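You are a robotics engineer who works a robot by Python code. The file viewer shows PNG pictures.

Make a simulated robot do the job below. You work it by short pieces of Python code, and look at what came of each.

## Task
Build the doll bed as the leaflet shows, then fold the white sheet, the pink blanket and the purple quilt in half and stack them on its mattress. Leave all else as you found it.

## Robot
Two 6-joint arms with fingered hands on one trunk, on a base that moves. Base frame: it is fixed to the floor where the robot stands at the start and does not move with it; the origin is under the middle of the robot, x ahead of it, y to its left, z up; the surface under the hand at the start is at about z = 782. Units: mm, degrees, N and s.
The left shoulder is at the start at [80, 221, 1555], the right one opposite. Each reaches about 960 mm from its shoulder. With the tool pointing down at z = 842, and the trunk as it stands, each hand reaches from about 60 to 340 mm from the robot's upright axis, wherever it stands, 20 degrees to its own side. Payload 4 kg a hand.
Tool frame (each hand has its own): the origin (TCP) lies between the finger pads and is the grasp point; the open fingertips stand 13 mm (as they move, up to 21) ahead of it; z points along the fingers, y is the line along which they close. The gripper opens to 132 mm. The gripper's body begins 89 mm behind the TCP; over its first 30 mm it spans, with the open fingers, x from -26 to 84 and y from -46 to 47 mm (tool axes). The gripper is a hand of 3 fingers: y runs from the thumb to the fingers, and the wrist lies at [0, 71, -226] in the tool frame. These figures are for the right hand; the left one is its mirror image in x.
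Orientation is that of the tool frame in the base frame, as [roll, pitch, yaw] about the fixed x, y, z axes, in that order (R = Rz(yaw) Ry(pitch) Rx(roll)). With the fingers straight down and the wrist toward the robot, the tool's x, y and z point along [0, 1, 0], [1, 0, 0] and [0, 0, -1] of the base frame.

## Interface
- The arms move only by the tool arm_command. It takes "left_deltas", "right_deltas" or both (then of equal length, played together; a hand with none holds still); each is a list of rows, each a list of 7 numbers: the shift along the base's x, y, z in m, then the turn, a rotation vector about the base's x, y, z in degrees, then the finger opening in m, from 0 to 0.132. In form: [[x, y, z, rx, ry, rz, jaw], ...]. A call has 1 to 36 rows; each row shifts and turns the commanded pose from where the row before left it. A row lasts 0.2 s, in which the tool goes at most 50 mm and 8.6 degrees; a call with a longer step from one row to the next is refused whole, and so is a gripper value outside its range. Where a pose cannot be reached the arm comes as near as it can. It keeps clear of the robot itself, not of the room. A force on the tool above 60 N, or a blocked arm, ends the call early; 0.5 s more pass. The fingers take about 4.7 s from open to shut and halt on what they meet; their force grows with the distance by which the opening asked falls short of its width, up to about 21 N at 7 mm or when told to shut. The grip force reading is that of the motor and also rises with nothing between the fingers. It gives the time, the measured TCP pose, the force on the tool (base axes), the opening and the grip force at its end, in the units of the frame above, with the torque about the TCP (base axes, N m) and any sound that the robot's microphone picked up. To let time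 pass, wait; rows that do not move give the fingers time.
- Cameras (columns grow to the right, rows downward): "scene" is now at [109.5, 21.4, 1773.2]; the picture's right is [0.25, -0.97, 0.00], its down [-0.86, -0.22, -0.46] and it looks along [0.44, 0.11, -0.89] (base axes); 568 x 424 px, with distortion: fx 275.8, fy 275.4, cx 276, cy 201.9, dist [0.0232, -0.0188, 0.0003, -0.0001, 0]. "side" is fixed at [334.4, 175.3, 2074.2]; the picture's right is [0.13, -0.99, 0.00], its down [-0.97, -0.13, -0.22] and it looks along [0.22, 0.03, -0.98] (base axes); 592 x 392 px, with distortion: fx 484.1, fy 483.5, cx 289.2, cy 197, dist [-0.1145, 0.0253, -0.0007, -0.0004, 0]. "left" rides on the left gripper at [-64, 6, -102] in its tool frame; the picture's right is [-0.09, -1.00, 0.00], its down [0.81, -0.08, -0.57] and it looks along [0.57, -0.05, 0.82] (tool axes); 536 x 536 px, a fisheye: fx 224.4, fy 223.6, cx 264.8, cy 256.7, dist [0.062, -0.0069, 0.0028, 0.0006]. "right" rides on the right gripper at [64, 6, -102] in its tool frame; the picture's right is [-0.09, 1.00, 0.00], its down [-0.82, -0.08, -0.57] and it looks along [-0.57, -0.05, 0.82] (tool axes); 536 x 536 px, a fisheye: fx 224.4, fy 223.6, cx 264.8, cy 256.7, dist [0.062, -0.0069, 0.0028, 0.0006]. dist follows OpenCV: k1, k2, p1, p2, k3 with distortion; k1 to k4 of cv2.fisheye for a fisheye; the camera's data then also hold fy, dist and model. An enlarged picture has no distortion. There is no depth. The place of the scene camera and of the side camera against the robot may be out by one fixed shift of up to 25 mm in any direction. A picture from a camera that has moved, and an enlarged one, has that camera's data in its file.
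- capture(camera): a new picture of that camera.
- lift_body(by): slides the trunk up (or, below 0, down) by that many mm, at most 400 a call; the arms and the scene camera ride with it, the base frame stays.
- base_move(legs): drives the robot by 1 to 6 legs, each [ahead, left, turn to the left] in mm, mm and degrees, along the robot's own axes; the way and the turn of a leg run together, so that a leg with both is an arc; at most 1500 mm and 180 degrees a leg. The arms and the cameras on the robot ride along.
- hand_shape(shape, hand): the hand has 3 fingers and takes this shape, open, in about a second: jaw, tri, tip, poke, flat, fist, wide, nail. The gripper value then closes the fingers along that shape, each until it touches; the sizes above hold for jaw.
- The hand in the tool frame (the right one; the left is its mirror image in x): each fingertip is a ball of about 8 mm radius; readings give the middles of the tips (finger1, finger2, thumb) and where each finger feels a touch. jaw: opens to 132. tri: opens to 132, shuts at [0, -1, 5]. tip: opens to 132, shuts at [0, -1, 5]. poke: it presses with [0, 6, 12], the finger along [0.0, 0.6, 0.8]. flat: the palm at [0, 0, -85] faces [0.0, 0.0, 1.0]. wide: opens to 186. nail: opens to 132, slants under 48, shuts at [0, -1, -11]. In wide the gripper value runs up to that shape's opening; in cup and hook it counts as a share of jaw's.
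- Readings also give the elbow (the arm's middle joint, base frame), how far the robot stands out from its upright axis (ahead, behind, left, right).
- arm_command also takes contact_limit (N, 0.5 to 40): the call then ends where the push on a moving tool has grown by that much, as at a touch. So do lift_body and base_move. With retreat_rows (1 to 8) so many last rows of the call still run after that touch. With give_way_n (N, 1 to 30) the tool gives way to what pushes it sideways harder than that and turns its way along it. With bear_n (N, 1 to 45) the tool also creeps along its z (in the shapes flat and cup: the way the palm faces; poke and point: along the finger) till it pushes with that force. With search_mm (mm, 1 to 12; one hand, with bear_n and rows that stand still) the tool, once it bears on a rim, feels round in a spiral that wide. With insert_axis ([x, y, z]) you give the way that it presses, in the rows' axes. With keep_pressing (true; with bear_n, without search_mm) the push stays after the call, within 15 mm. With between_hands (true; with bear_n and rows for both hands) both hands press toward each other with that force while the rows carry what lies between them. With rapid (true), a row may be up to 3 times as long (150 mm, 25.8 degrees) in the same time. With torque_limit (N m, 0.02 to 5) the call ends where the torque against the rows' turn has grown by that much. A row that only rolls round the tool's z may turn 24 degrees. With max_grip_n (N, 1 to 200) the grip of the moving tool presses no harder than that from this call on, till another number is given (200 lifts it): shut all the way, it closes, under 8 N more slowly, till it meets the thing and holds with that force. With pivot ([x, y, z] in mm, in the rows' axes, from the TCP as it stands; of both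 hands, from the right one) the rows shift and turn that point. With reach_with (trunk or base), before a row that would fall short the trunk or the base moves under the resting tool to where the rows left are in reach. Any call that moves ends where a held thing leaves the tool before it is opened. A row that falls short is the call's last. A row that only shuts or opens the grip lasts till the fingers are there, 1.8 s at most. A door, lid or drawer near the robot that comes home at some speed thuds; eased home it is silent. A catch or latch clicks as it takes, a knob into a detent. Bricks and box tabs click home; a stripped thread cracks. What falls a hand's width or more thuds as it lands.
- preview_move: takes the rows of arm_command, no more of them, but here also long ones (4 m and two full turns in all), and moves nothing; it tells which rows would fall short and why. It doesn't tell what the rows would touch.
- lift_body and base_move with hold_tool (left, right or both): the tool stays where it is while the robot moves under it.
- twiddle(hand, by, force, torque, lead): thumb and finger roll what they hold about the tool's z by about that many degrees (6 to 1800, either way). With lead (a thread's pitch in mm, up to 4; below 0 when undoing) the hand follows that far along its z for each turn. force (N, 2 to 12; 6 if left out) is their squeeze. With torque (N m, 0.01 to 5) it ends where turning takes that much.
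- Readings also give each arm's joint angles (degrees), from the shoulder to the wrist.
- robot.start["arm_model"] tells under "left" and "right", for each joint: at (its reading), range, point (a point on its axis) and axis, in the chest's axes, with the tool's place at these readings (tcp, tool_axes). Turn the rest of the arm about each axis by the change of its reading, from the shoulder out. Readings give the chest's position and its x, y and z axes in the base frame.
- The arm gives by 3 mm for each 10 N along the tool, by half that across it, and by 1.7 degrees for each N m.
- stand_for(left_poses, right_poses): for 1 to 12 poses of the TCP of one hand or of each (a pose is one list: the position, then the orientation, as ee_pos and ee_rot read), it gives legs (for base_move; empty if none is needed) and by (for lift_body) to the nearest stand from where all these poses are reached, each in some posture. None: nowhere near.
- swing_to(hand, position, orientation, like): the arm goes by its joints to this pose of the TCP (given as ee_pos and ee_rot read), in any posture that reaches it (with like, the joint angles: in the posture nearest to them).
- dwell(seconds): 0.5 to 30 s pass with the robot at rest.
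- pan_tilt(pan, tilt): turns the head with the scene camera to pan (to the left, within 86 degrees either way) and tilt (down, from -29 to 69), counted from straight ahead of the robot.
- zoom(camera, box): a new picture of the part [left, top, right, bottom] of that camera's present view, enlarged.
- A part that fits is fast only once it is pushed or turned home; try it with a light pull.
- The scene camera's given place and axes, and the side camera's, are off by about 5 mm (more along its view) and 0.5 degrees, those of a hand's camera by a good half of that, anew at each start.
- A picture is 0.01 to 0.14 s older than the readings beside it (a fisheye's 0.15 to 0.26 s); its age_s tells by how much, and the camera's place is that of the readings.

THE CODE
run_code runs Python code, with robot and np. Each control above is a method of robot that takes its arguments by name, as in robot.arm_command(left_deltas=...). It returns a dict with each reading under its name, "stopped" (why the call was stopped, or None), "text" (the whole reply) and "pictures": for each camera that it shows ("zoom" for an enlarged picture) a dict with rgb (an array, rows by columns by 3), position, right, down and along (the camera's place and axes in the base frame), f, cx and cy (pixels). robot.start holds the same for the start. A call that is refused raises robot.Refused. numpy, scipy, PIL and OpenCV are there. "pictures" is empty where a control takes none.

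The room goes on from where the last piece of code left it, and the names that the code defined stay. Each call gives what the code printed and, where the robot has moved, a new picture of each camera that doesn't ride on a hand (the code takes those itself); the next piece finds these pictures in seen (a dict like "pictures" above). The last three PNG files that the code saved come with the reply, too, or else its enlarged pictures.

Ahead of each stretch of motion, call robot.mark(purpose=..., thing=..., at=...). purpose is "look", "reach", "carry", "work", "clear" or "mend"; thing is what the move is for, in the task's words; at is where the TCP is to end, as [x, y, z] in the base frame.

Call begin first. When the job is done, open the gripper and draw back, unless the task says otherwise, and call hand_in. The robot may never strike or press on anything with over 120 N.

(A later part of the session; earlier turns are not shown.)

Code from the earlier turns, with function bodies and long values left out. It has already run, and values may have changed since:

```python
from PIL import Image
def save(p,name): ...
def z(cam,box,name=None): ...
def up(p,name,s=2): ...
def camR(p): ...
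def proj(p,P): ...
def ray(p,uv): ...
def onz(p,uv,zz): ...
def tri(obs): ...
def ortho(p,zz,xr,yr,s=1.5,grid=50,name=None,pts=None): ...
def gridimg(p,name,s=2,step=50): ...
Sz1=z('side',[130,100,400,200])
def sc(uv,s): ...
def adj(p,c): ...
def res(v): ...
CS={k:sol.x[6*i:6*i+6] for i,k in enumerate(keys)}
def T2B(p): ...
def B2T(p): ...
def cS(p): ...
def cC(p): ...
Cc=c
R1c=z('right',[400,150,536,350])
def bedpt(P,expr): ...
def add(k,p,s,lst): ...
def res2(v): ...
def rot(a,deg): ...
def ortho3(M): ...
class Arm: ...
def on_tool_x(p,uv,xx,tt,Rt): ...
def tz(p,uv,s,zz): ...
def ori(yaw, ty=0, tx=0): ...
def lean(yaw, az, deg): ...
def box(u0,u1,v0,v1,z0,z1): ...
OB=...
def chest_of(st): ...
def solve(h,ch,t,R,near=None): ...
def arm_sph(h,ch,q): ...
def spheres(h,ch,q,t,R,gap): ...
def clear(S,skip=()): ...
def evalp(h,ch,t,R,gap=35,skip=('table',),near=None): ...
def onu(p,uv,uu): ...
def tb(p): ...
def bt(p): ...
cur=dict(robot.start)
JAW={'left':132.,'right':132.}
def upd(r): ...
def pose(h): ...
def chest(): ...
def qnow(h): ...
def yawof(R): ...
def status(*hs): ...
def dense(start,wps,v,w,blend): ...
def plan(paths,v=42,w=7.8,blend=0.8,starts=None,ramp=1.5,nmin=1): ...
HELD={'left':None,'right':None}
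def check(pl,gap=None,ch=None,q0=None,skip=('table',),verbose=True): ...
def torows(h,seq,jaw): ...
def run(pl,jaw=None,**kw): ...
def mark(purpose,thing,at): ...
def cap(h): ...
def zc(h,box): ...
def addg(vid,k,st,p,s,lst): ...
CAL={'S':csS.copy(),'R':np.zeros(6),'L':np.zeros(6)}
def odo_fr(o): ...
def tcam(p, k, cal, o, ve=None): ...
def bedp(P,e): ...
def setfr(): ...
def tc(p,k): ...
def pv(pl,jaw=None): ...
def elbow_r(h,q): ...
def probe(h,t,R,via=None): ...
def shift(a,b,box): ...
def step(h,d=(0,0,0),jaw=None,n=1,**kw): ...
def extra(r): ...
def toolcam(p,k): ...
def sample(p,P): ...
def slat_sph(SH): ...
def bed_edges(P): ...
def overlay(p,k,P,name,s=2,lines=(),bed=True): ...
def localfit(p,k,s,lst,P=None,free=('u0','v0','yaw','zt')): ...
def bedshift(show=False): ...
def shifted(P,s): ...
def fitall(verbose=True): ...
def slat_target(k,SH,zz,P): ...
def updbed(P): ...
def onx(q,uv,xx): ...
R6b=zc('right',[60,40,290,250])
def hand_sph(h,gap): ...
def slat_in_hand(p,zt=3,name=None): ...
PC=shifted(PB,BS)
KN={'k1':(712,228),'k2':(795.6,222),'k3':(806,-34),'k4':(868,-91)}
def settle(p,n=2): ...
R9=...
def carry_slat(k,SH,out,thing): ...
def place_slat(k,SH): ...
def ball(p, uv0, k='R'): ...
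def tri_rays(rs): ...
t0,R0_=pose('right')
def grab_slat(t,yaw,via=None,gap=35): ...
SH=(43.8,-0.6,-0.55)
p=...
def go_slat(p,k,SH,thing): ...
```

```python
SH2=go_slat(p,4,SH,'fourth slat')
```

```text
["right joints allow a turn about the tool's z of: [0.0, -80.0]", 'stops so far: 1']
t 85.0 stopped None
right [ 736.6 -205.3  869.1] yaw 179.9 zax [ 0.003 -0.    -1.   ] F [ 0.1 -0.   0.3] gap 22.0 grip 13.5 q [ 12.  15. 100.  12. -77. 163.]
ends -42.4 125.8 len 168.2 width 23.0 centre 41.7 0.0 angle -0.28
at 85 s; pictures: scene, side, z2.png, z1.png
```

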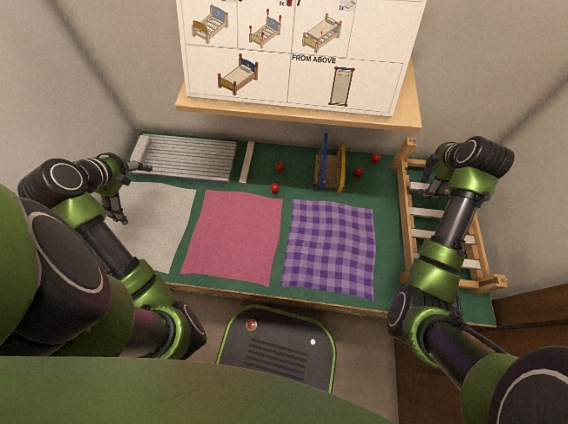

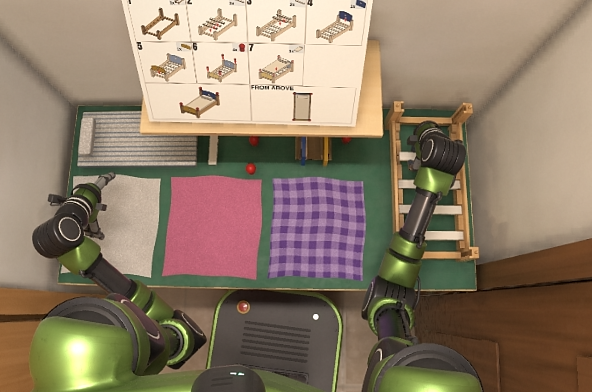

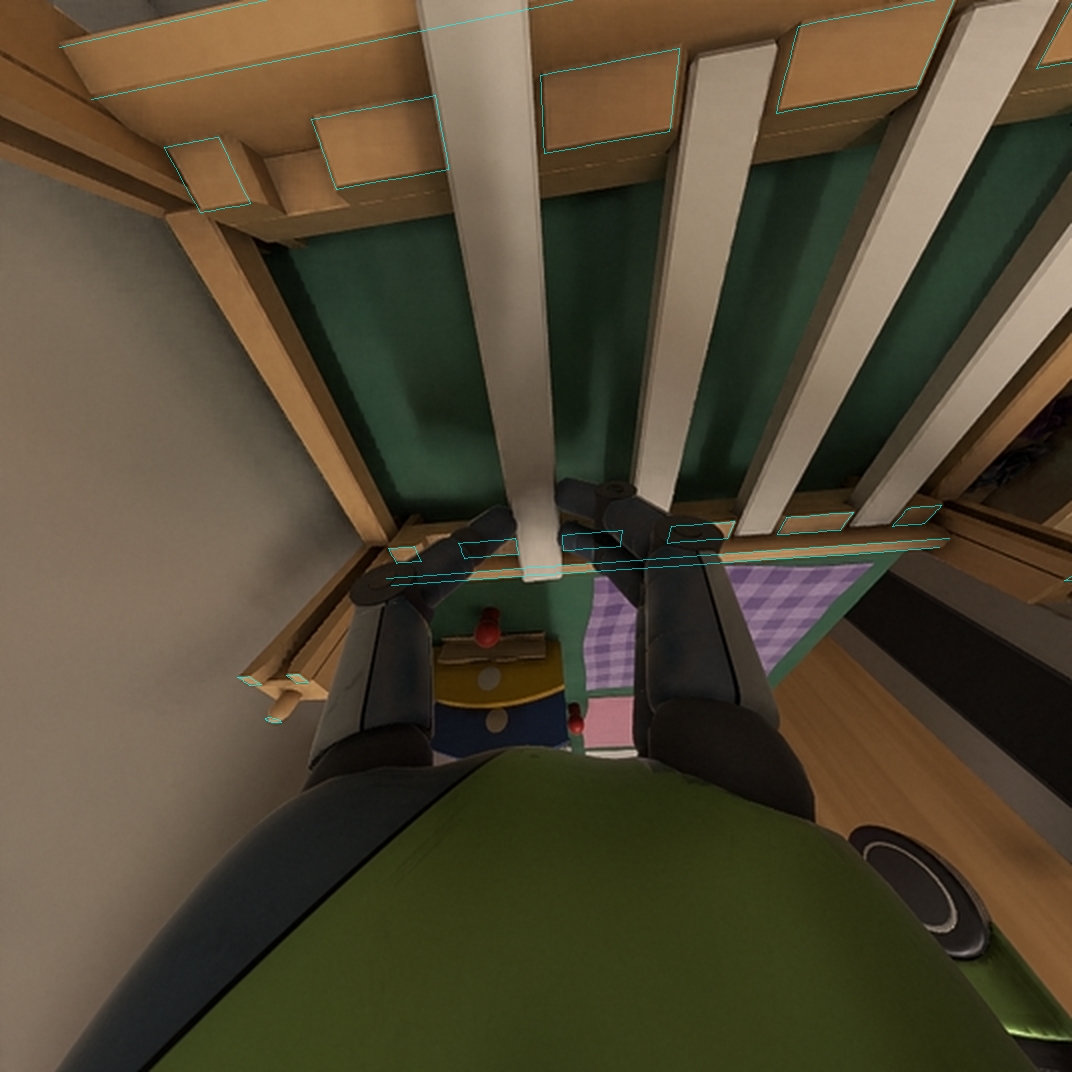

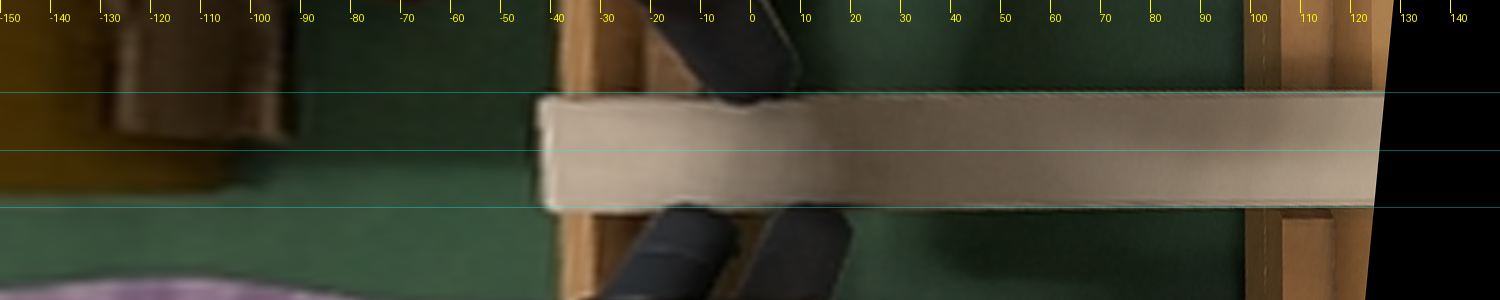

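```python
place_slat(4,(43.0,0.1,-0.28))
up(zc('right',[100,20,420,410]),'z3.png')
if pose('right')[0][2]<843:
    HELD['right']=None; t0,R0_=pose('right')
    p=settle(plan({'right':[(t0+[-4,3,42],R0_),((660,-80,892),ori(-158)),((620,150,868),ori(-115)),((665,325,832),ori(-92)),((745,332,822),ori(-89))]})); check(p,gap=33)
    if pv(p):
        mark('clear','fourth slat',t0+[0,0,42]); step('right',jaw=33)
        mark('reach','fifth slat',(772,332,797)); run(p,jaw={'right':32}); status('right')
        R13=zc('right',[100,20,400,320])
        ortho(tc(R13,'R'),794,(700,900),(280,440),4,grid=10,name='z2.png')
```

```text
["right joints allow a turn about the tool's z of: [10.0, -90.0]", 'stops so far: 1', "stopped in row 8 (right hand): the force on the tool changed by as much as was asked; the commanded pose now lies on the row's line, as far along as the tool got"]
t 87.4 stopped stopped in row 8 (right hand): the force on the tool changed by as much as was asked; the commanded pose now lies on the row's line, as far along as the tool got
right [ 736.6 -205.7  840.6] yaw 179.9 zax [ 0.002 -0.    -1.   ] F [0.4 0.2 1.2] gap 22.6 grip 13.8 q [ 12.  14.  97.  12. -72. 162.]
[ 736.6 -205.6  862. ]
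right 20 rows; joint margin (9, 0, 5) arm (18.1, 'shelf12', 15) hand (17.4, 'matt23', 17) held (999,) dq 12 q end [-39.  39.  53.  35. -73. 116.]
  arm to arm (176, 15, 37, 41)
["right joints allow a turn about the tool's z of: [40.0, -40.0]", 'stops so far: 1']
t 92.9 stopped None
right [744.6 333.1 821.9] yaw -89.0 zax [ 0.004 -0.003 -1.   ] F [ 0.4 -0.5  0.3] gap 31.6 grip 0.1 q [-39.  38.  56.  35. -74. 117.]
at 93 s; pictures: scene, side, z3.png, z2.png
```

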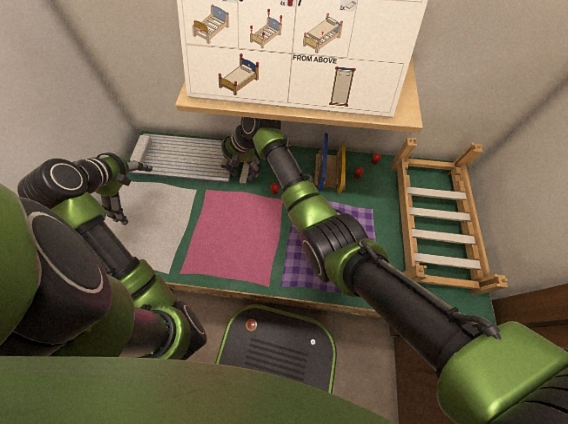

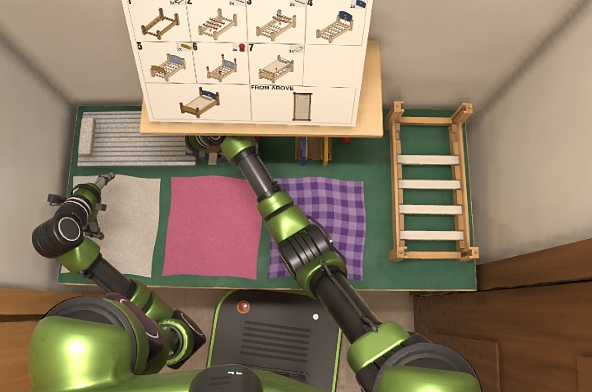

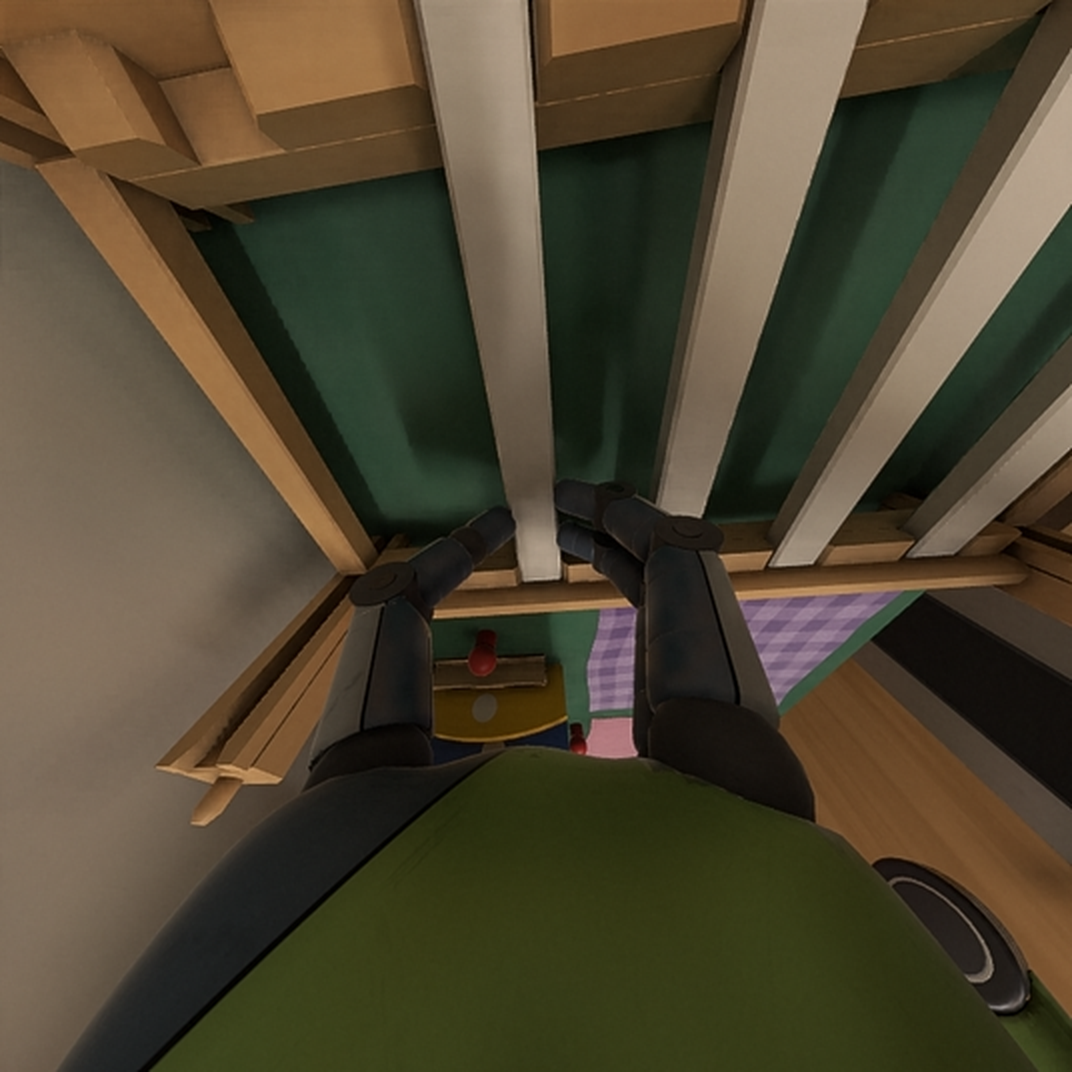

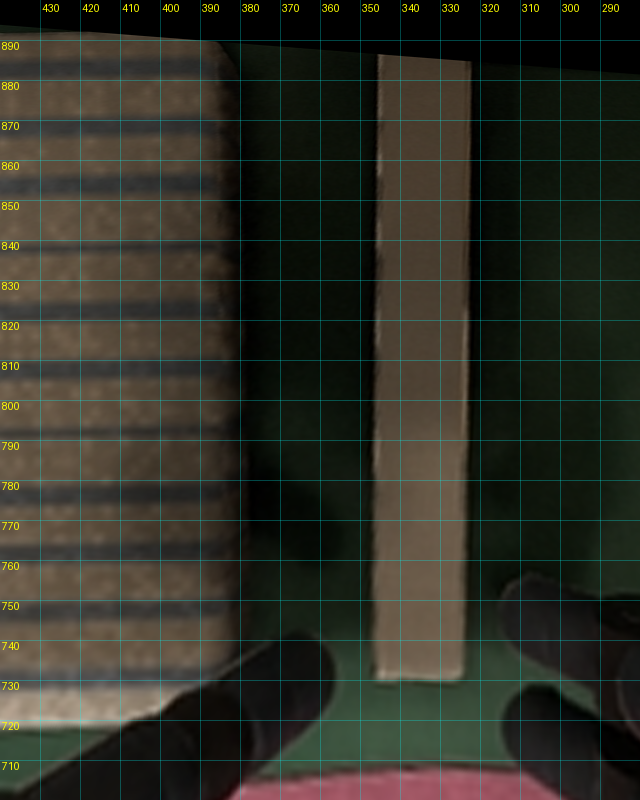

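```python
SH=grab_slat((778,334.3),-90.5,via=[((774,334.3,815),ori(-90.5))],gap=32)
if SH is not None:
    SH=(SH[3]+84.8,SH[1]+.6,SH[2]); print(SH)
    p=carry_slat(5,SH,[((750,333,824),ori(-91)),((620,325,840),ori(-95)),((575,170,880),ori(-120)),((610,-20,894),ori(-148)),((720,-150,894),ori(-170)),((775,-200,890),ori(-178))],'fifth slat')
```

```text
right 4 rows; joint margin (33, 3, 2) arm (24.2, 'shelf12', 0) hand (7.4, 'matt24', 3) held (999,) dq 7 q end [-37.  48.  35.  38. -65. 110.]
  arm to arm (191, 0, 37, 15)
["right joints allow a turn about the tool's z of: [40.0, -10.0]", 'stops so far: 1']
["right joints allow a turn about the tool's z of: [40.0, -10.0]", 'stops so far: 1', "stopped in row 6 (right hand): the force on the tool changed by as much as was asked; the commanded pose now lies on the row's line, as far along as the tool got"]
t 95.9 stopped stopped in row 6 (right hand): the force on the tool changed by as much as was asked; the commanded pose now lies on the row's line, as far along as the tool got
right [778.8 335.  797. ] yaw -90.8 zax [-0.002  0.002 -1.   ] F [-0.5  0.2  1.8] gap 31.0 grip 0.1 q [-37.  47.  36.  38. -64. 110.]
t 96.9 stopped None
right [777.9 334.6 797.8] yaw -90.8 zax [-0.002  0.002 -1.   ] F [ 0.4  0.1 -0.2] gap 22.0 grip 14.7 q [-37.  46.  36.  38. -64. 110.]
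['right_touch: [[11.6, 12.4, 4.7], [-12.2, 12.3, 4.2], [0.0, -10.3, 3.1]]'] [[12.4, 18.5, 4.9], [-12.2, 18.7, 4.9], [0.4, -17.1, 2.8]]
ends -50.8 119.4 len 170.2 width 22.4 centre 34.3 -0.7 angle 0.04
(np.float64(33.99999999999436), np.float64(-0.09117170514445483), np.float64(0.0380629797017739))
right 24 rows; joint margin (8, 20, 5) arm (16.3, 'shelf12', 2) hand (13.4, 'matt24', 0) held (5.8, 'railL0', 21) dq 16 q end [ 10.  25.  84.  12. -71. 163.]
  arm to arm (172, 3, 40, 15)
at 97 s; pictures: scene, side, z1.png
```

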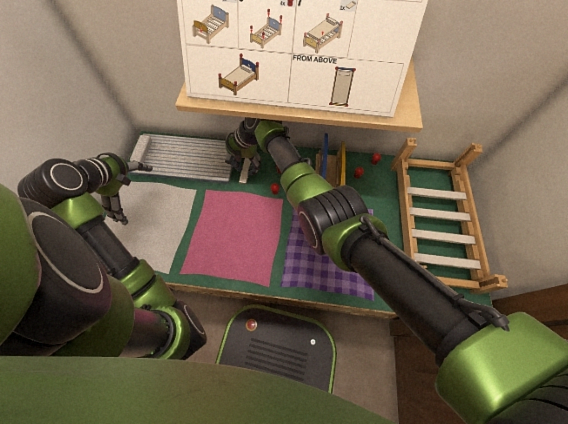

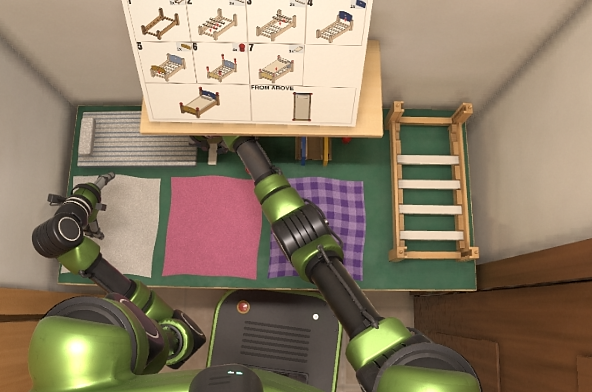

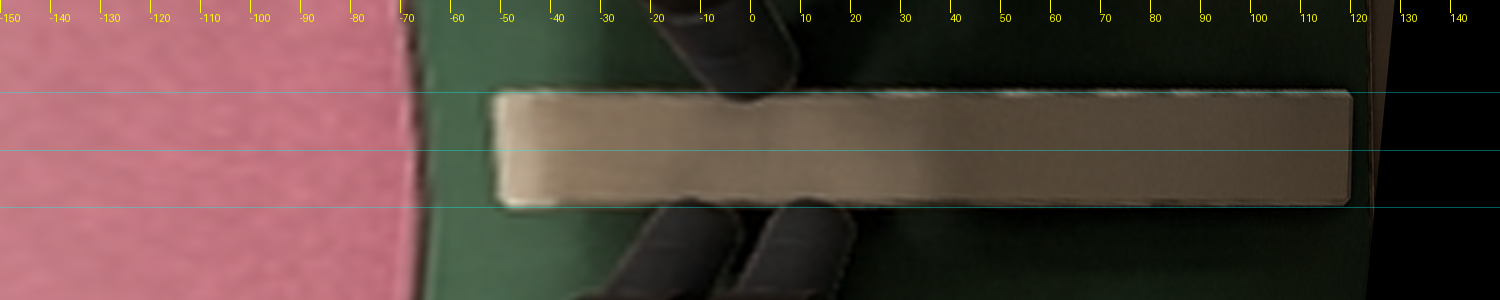

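```python
SH2=go_slat(p,5,SH,'fifth slat')
R14a=zc('right',[60,10,260,170]); overlay(R14a,'R',PC,'z3.png')
R14b=zc('right',[120,290,260,430])
```

```text
["right joints allow a turn about the tool's z of: [0.0, -100.0]", 'stops so far: 1']
t 102.5 stopped None
right [ 804.9 -214.6  868.5] yaw -179.8 zax [-0.002 -0.002 -1.   ] F [-0.1  0.1  0.2] gap 21.1 grip 14.0 q [ 10.  25.  85.  12. -72. 163.]
ends -52.8 119.0 len 171.8 width 22.8 centre 33.1 -0.7 angle -0.17
at 103 s; pictures: scene, side, z2.png, z1.png, z3.png
```

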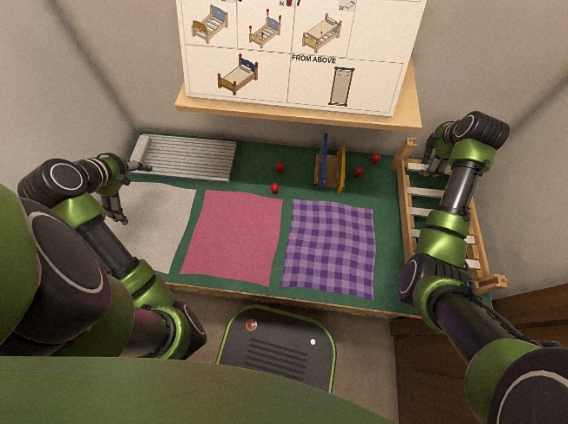

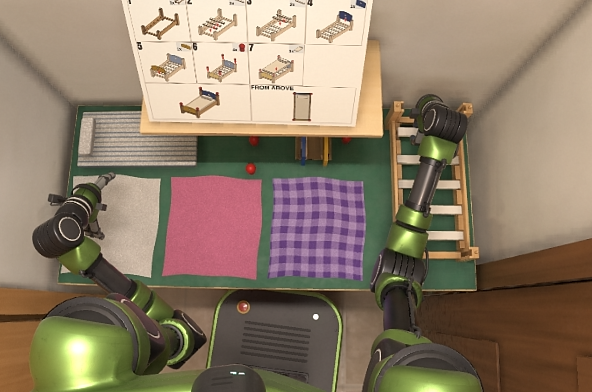

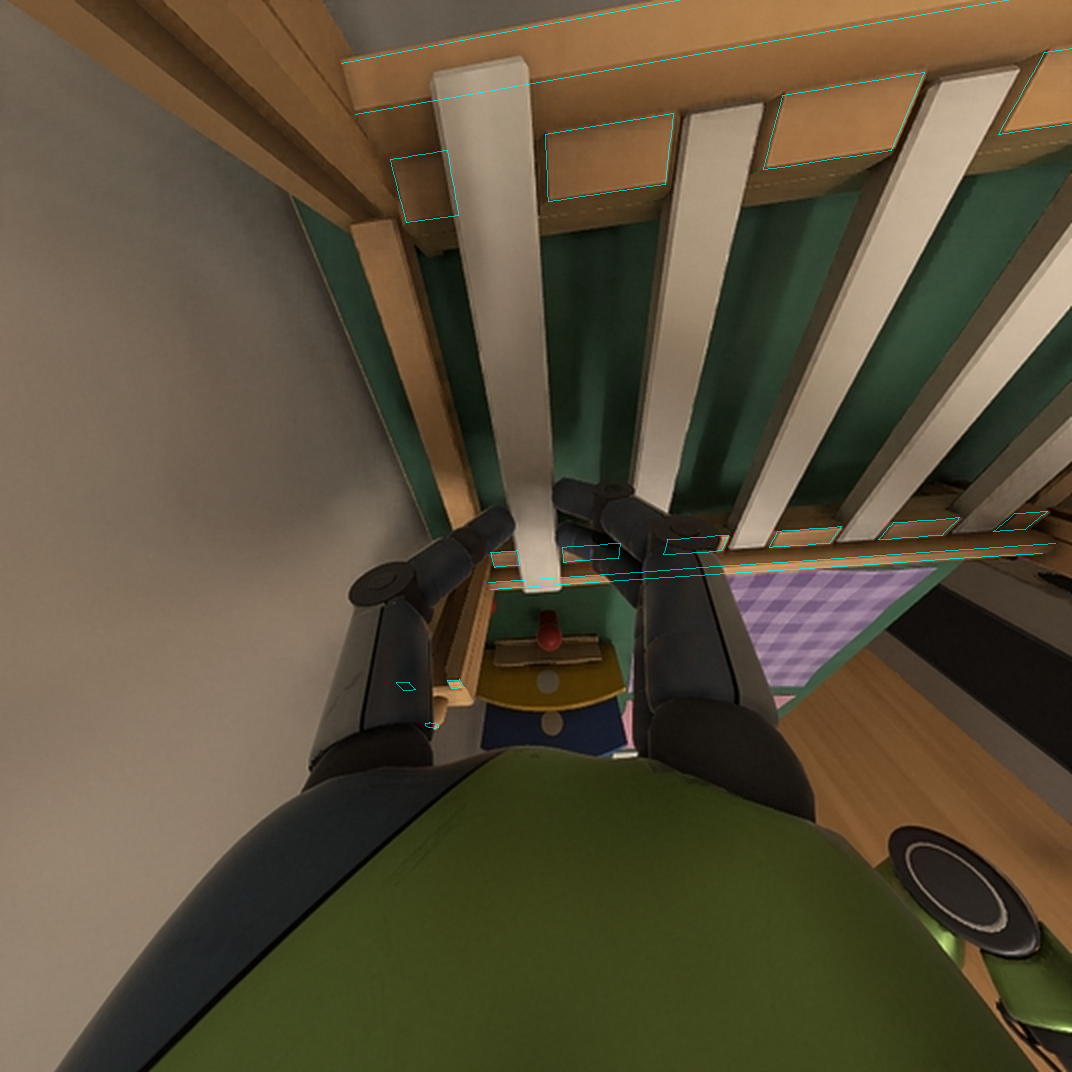

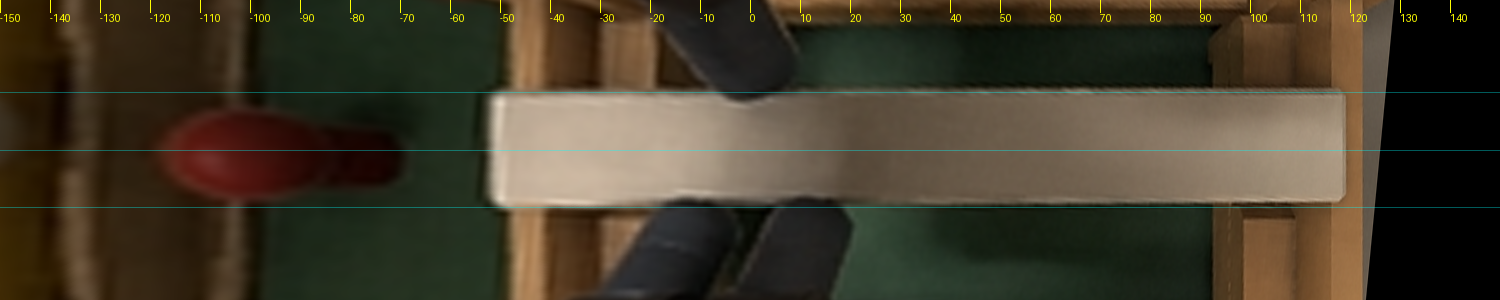

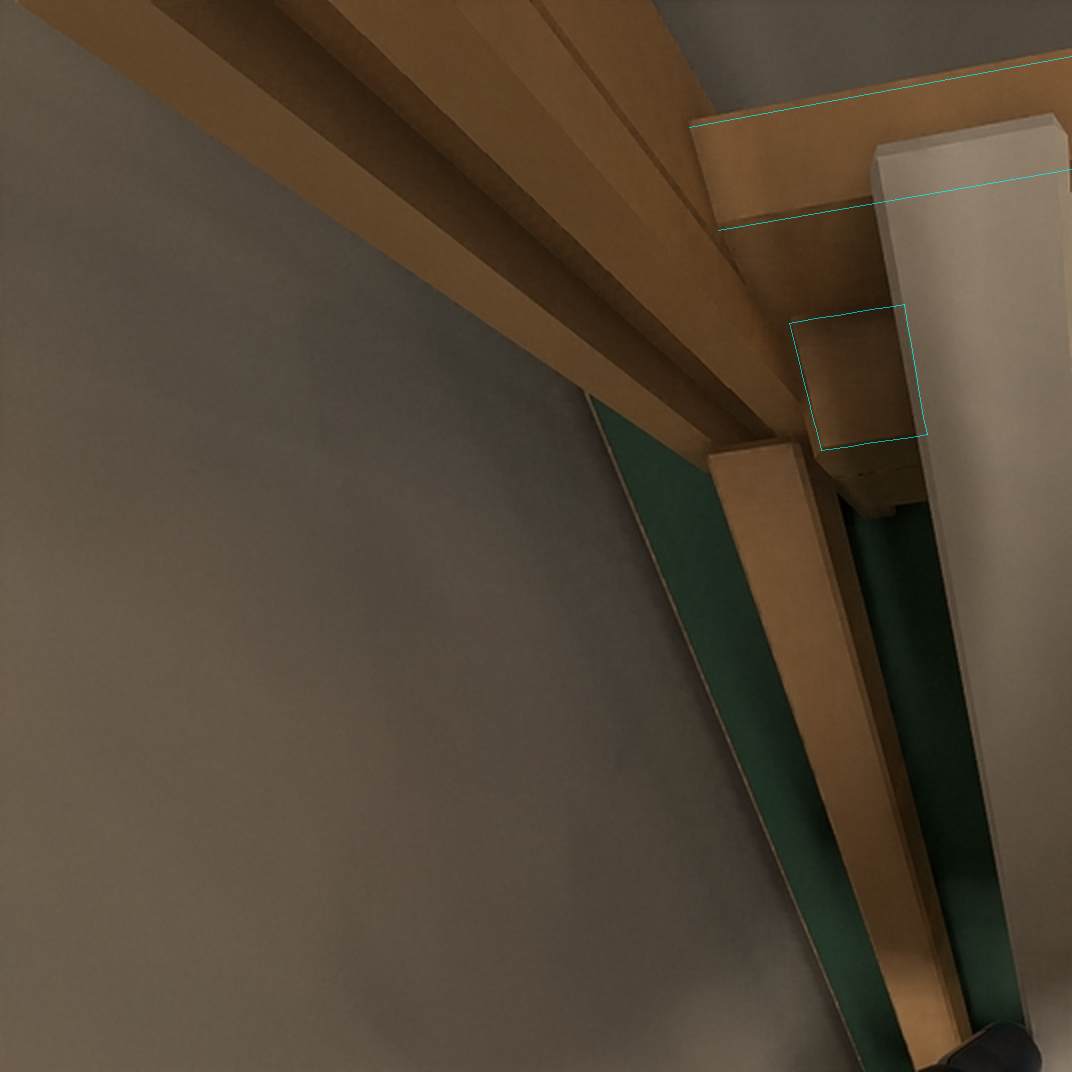

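```python
place_slat(5,(33.4,-0.7,-0.17))
def enh(p,name,s=2):
    g=p['rgb'].astype(float); lo,hi=np.percentile(g,[1,99]); im=Image.fromarray(np.clip((g-lo)/(hi-lo)*255,0,255).astype('uint8')); im.resize((im.width*s,im.height*s),Image.LANCZOS).save(name)
Wa=z('scene',[400,0,568,170]); enh(Wa,'z1.png')
Wb=z('side',[360,0,592,130]); enh(Wb,'z2.png')
up(zc('right',[100,20,420,410]),'z3.png')
```

```text
["right joints allow a turn about the tool's z of: [0.0, -110.0]", 'stops so far: 1', "stopped in row 8 (right hand): the force on the tool changed by as much as was asked; the commanded pose now lies on the row's line, as far along as the tool got"]
t 104.9 stopped stopped in row 8 (right hand): the force on the tool changed by as much as was asked; the commanded pose now lies on the row's line, as far along as the tool got
right [ 803.9 -214.9  841.4] yaw -179.8 zax [-0.002 -0.002 -1.   ] F [0.3 0.5 1.3] gap 21.4 grip 13.9 q [ 10.  24.  82.  12. -68. 162.]
[ 804.  -215.1  862. ]
at 105 s; pictures: scene, side, z1.png, z2.png, z3.png
```

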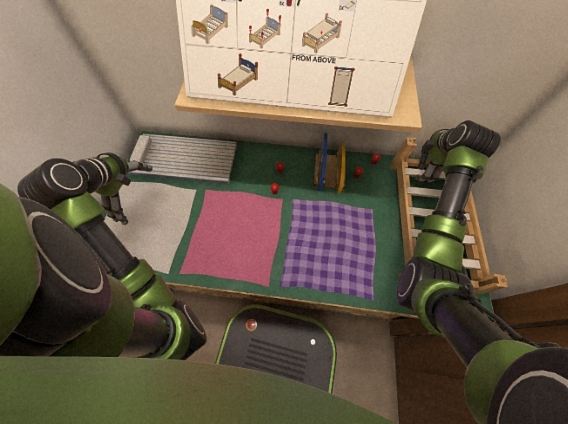

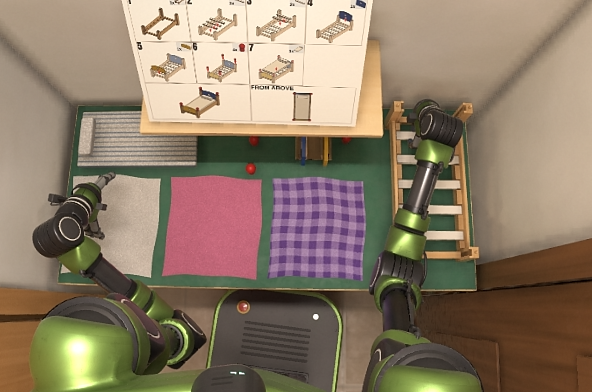

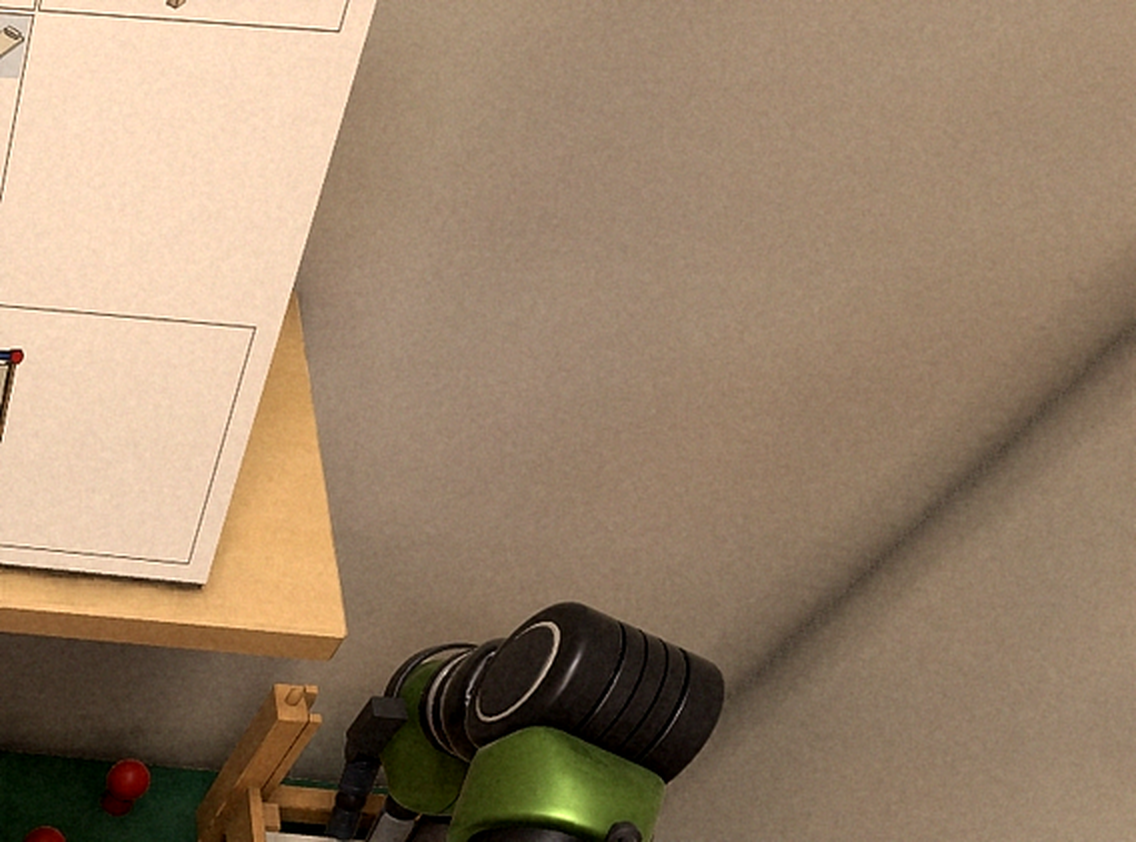

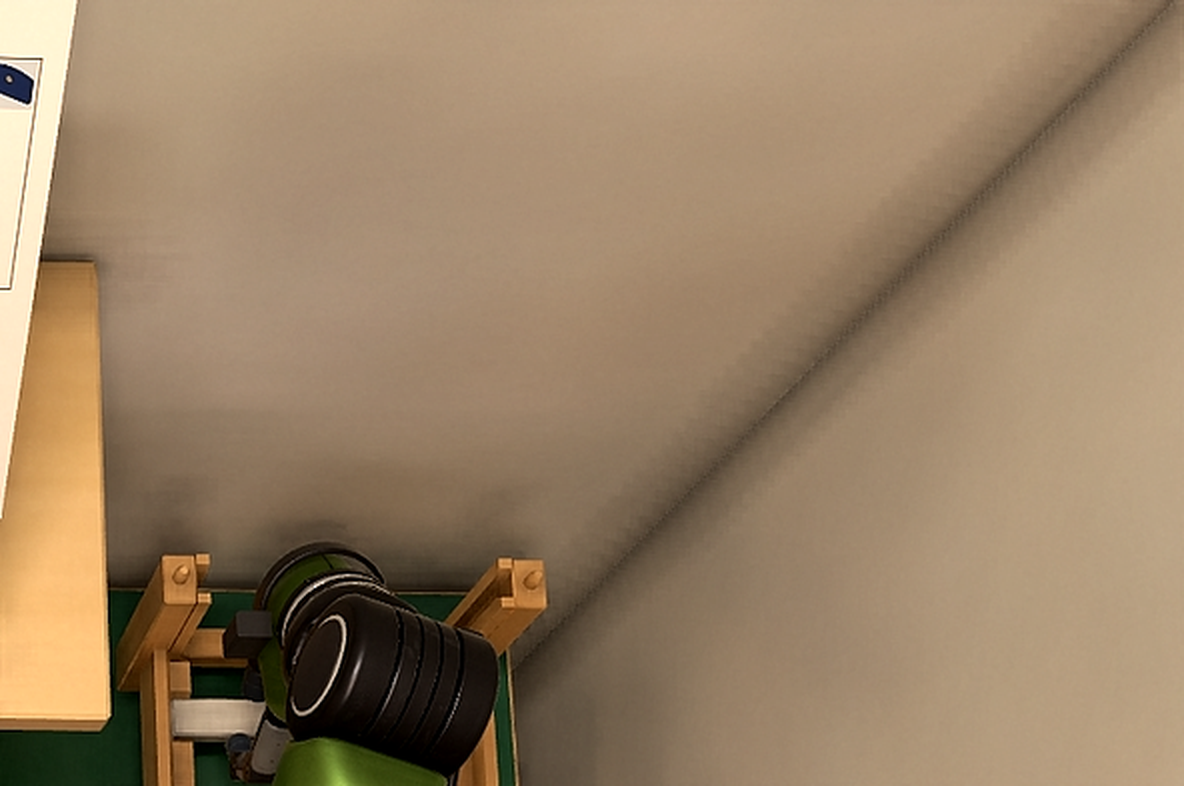

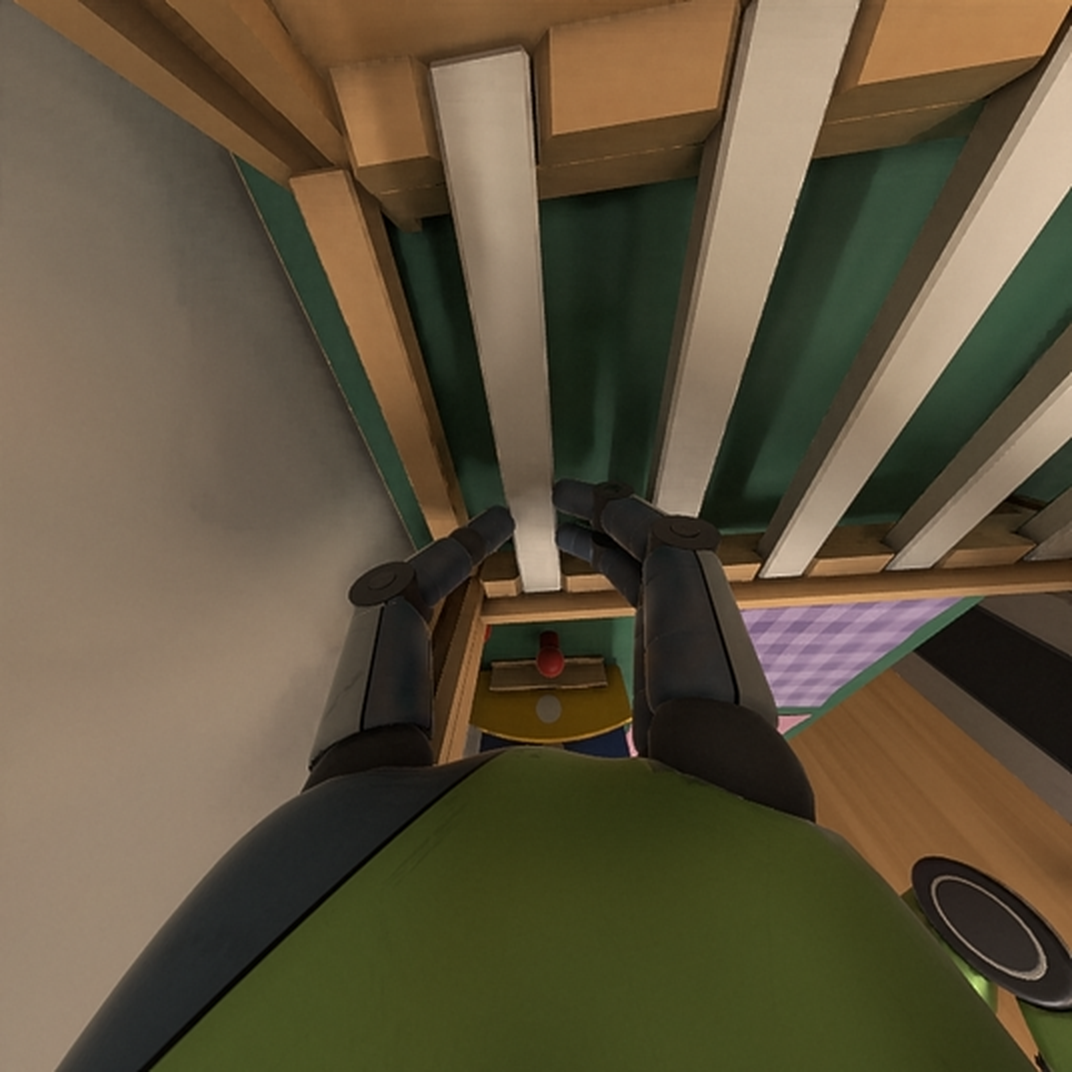

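```python
CAL['C']=CS['C'].copy()
ws=tc(Wb,'S'); print('shelf back',onz(ws,sc((97,261),2),1138),'front',onz(ws,sc((111,715),2),1138))
def hline(q,uvs):
    return [(q['position'][:2],ray(q,uv)[:2]/np.linalg.norm(ray(q,uv)[:2])) for uv in uvs]
Ls=hline(ws,[sc((1172,5),2),sc((800,380),2),sc((600,585),2)])
c0_=tcam(Cc,'C',CS['C'],np.zeros(3)); Lc=hline(c0_,[sc((828,0),2),sc((760,115),2)])
Lr=hline(tcam(R1c,'R',CAL['R'],np.zeros(3)),[sc((985,730),2),sc((1070,812),2)])
for L in (Ls,Lc,Lr):
    for o,d in L: print(o.round(0),[round(float(o[1]+d[1]/d[0]*(uu-o[0])),1) for uu in (914,930,950)])
# boards from the earlier hand picture
q=tc(R6b,'R')
def onv(q,uv,vv): d=ray(q,uv); return q['position']+d*(vv-q['position'][1])/d[1]
print('yellow face',[onv(q,sc(uv,2),20.5).round(1) for uv in [(680,912),(760,890),(419,74),(490,480),(628,365)]],'rack wall',[onv(q,sc(uv,2),14).round(1) for uv in [(732,847),(604,349)]])
print('blue face',[onv(q,sc(uv,2),81).round(1) for uv in [(376,951),(623,903),(57,582),(200,790),(0,496)]],'rack wall',[onv(q,sc(uv,2),75).round(1) for uv in [(578,862),(398,381)]])
print(tri([(q,sc((680,912),2)),(tc(Sz1,'S'),sc((1300,661),3))]),tri([(q,sc((376,951),2)),(tc(Sz1,'S'),sc((1155,638),3))]),tri([(q,sc((376,951),2)),(tc(R9,'R'),sc((912,565),2))]),tri([(q,sc((340,953),2)),(tc(R9,'R'),sc((888,565),2))]))
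```

```text
shelf back [ 913.30075033  -69.1713981  1138.        ] front [ 694.64858096  -69.58652705 1138.        ]
[347. 119.] [-438.3, -454.0, -473.7]
[347. 119.] [-437.9, -453.6, -473.3]
[347. 119.] [-439.6, -455.4, -475.1]
[103.  -5.] [-441.9, -450.6, -461.3]
[103.  -5.] [-448.5, -457.3, -468.2]
[567. -65.] [-426.9, -443.6, -464.4]
[567. -65.] [-436.0, -453.1, -474.5]
yellow face [array([727.8,  20.5, 844.4]), array([729.6,  20.5, 794.2]), array([895.5,  20.5, 843.6]), array([823.3,  20.5, 860.6]), array([888.5,  20.5, 792.9])] rack wall [array([746.3,  14. , 817.5]), array([875.4,  14. , 815.1])]
blue face [array([727.7,  81. , 875.4]), array([729.6,  81. , 793.4]), array([799. ,  81. , 890.7]), array([764.9,  81. , 888.5]), array([810.7,  81. , 891.2])] rack wall [array([746.7,  75. , 814. ]), array([876.4,  75. , 814.3])]
(array([728.08927825,  21.85092256, 842.94966787]), [0.5, 0.5]) (array([727.5496825 ,  82.38289921, 874.39723946]), [0.1, 0.1]) (array([728.75475112,  81.03859141, 874.62798461]), [1.2, 1.2]) (array([729.46867193,  89.41679992, 875.433928  ]), [1.5, 1.5])
at 105 s; pictures: none, as the robot has not moved
```

```python
HELD['right']=None
OB['blue']=box(728,898,81,90.5,790,891); OB['yel']=box(728,898,20.5,30,790,861); OB['rackB']=box(746,876,74,97,782,815); OB['rackY']=box(746,876,14,37,782,815)
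OB['slats']=box(518,818,-334,-163,828,839)
t0,R0_=pose('right'); RB=lean(-90,180,35)
p=settle(plan({'right':[(t0+[-8,3,42],R0_),((730,-150,915),lean(-160,150,10)),((700,0,925),lean(-112,175,30)),((735,84,912),RB),((778,85.6,886),RB)]})); check(p,gap=40)
check(plan({'right':[((805,85.6,873),RB),((843,85.6,868),RB)]},starts={'right':p['right'][-1]},v=10),gap=36,q0={'right':solve('right',chest(),*p['right'][-1])})
if pv(p):
    mark('clear','fifth slat',t0+[0,0,42]); step('right',jaw=33)
    mark('reach','blue headboard',(843,85.6,868)); run(p,jaw={'right':[33,33]+[38]*(len(p['right'])-2)}); status('right')
    R15=zc('right',[100,20,420,410]); up(R15,'z1.png'); print(bedshift())
```

```text
right 18 rows; joint margin (9, 0, 5) arm (23.9, 'shelf12', 15) hand (3.6, 'slats17', 0) held (999,) dq 9 q end [-17.   9. 104.  35. -75.  90.]
  arm to arm (256, 15, 5, 4)
right 9 rows; joint margin (35, 0, 1) arm (15.6, 'shelf12', 5) hand (12.6, 'yel19', 8) held (999,) dq 2 q end [-16.  18.  88.  37. -71.  85.]
["right joints allow a turn about the tool's z of: [60.0, -70.0]", 'stops so far: 1']
t 110.2 stopped None
right [778.7  85.9 886.1] yaw -90.0 zax [ 0.569  0.001 -0.822] F [0.7 0.  1.4] gap 39.4 grip 0.0 q [-17.   9. 104.  35. -76.  90.]
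bed shift [ 3.16 -0.35  0.01] {'FL': ([3.19, -0.32], 0.95), 'FR': ([3.2, -0.33], 0.98), 'NL': ([3.09, -0.36], 0.97), 'NR': ([2.87, -0.41], 0.68)}
[ 3.16408318 -0.34739957  0.00821156]
at 110 s; pictures: scene, side, z1.png
```

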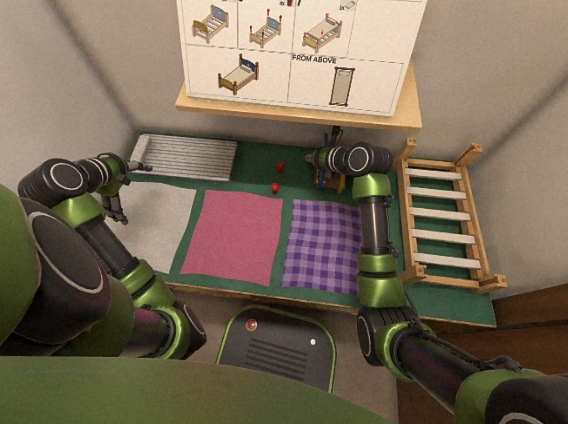

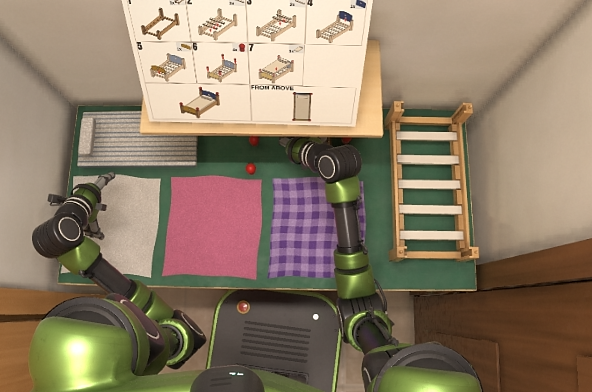

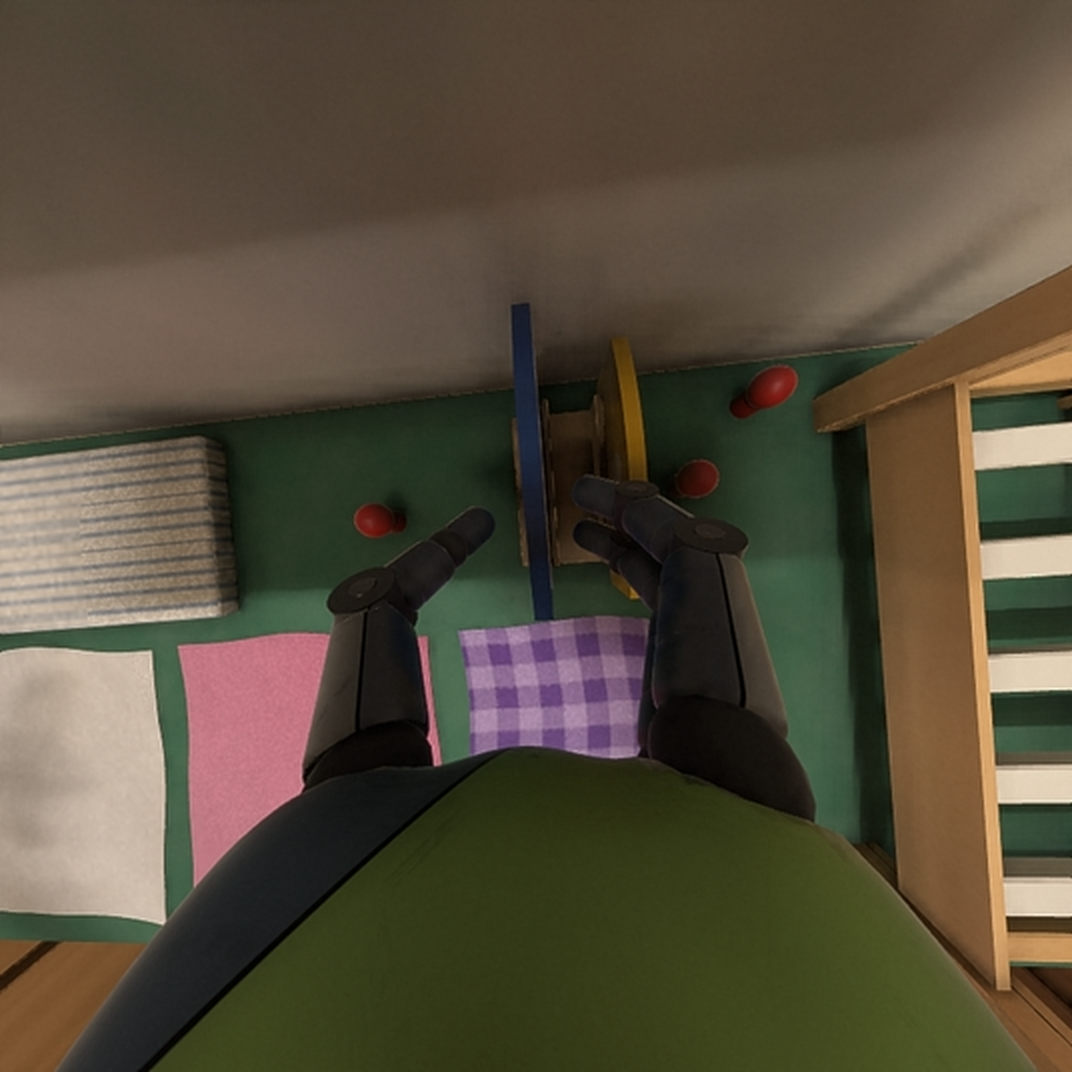

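```python
R15a=zc('right',[190,60,390,340]); up(R15a,'z1.png')
q=tc(R15,'R'); print([onz(q,sc(uv,2),875).round(1) for uv in [(512,305),(529,303),(535,620),(553,619)]])
```

```text
[array([895.8,  90.3, 875. ]), array([895.7,  81.3, 875. ]), array([728.1,  90.8, 875. ]), array([728.1,  81.2, 875. ])]
at 110 s; pictures: z1.png
```

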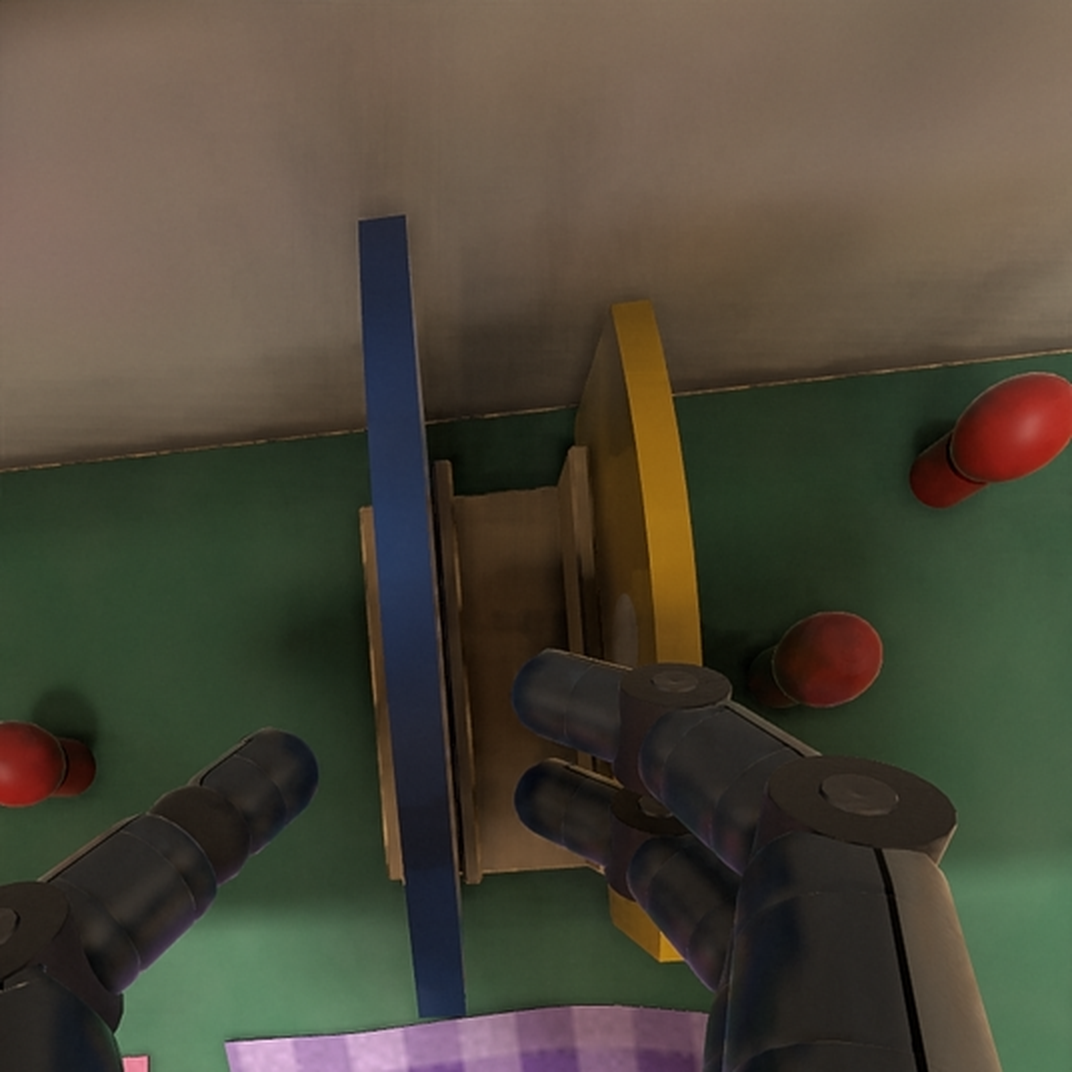

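```python
p=plan({'right':[((805,85.9,874),RB),((840,85.9,869),RB)]},v=22); run(p,jaw={'right':24}); status('right')
r=upd(robot.arm_command(right_deltas=[[0,0,0,0,0,0,0.],[0,0,0,0,0,0,0.],[0,0,0,0,0,0,0.]],max_grip_n=21)); JAW['right']=0; status('right'); print(extra(r),cur['right_fingertips'])
R16=zc('right',[100,20,420,410]); up(R16,'z1.png'); R16f=cap('right'); up(R16f,'z2.png'); R16a=zc('right',[190,90,390,400])
```

```text
["right joints allow a turn about the tool's z of: [70.0, -280.0]", 'stops so far: 1']
t 111.7 stopped None
right [839.3  85.6 868. ] yaw -90.0 zax [ 0.574  0.001 -0.819] F [1.4 0.3 1.7] gap 23.2 grip 0.1 q [-15.  17.  90.  37. -71.  85.]
t 113.5 stopped None
right [839.7  85.4 868. ] yaw -90.1 zax [ 0.575  0.    -0.818] F [1.4 0.1 1.7] gap 5.3 grip 20.6 q [-15.  17.  90.  37. -71.  85.]
['left_mean force: [0.1, 0.14, 0.52]', 'right_mean force: [1.16, 0.48, 1.7]', 'right_touch: [[12.0, 5.0, 5.0], [-11.3, 5.5, 4.8], [-0.3, -4.3, 3.1]]'] [[11.4, 11.0, 5.5], [-12.2, 10.4, 5.6], [0.3, -11.2, 2.0]]
at 114 s; pictures: scene, side, z1.png, z2.png
```

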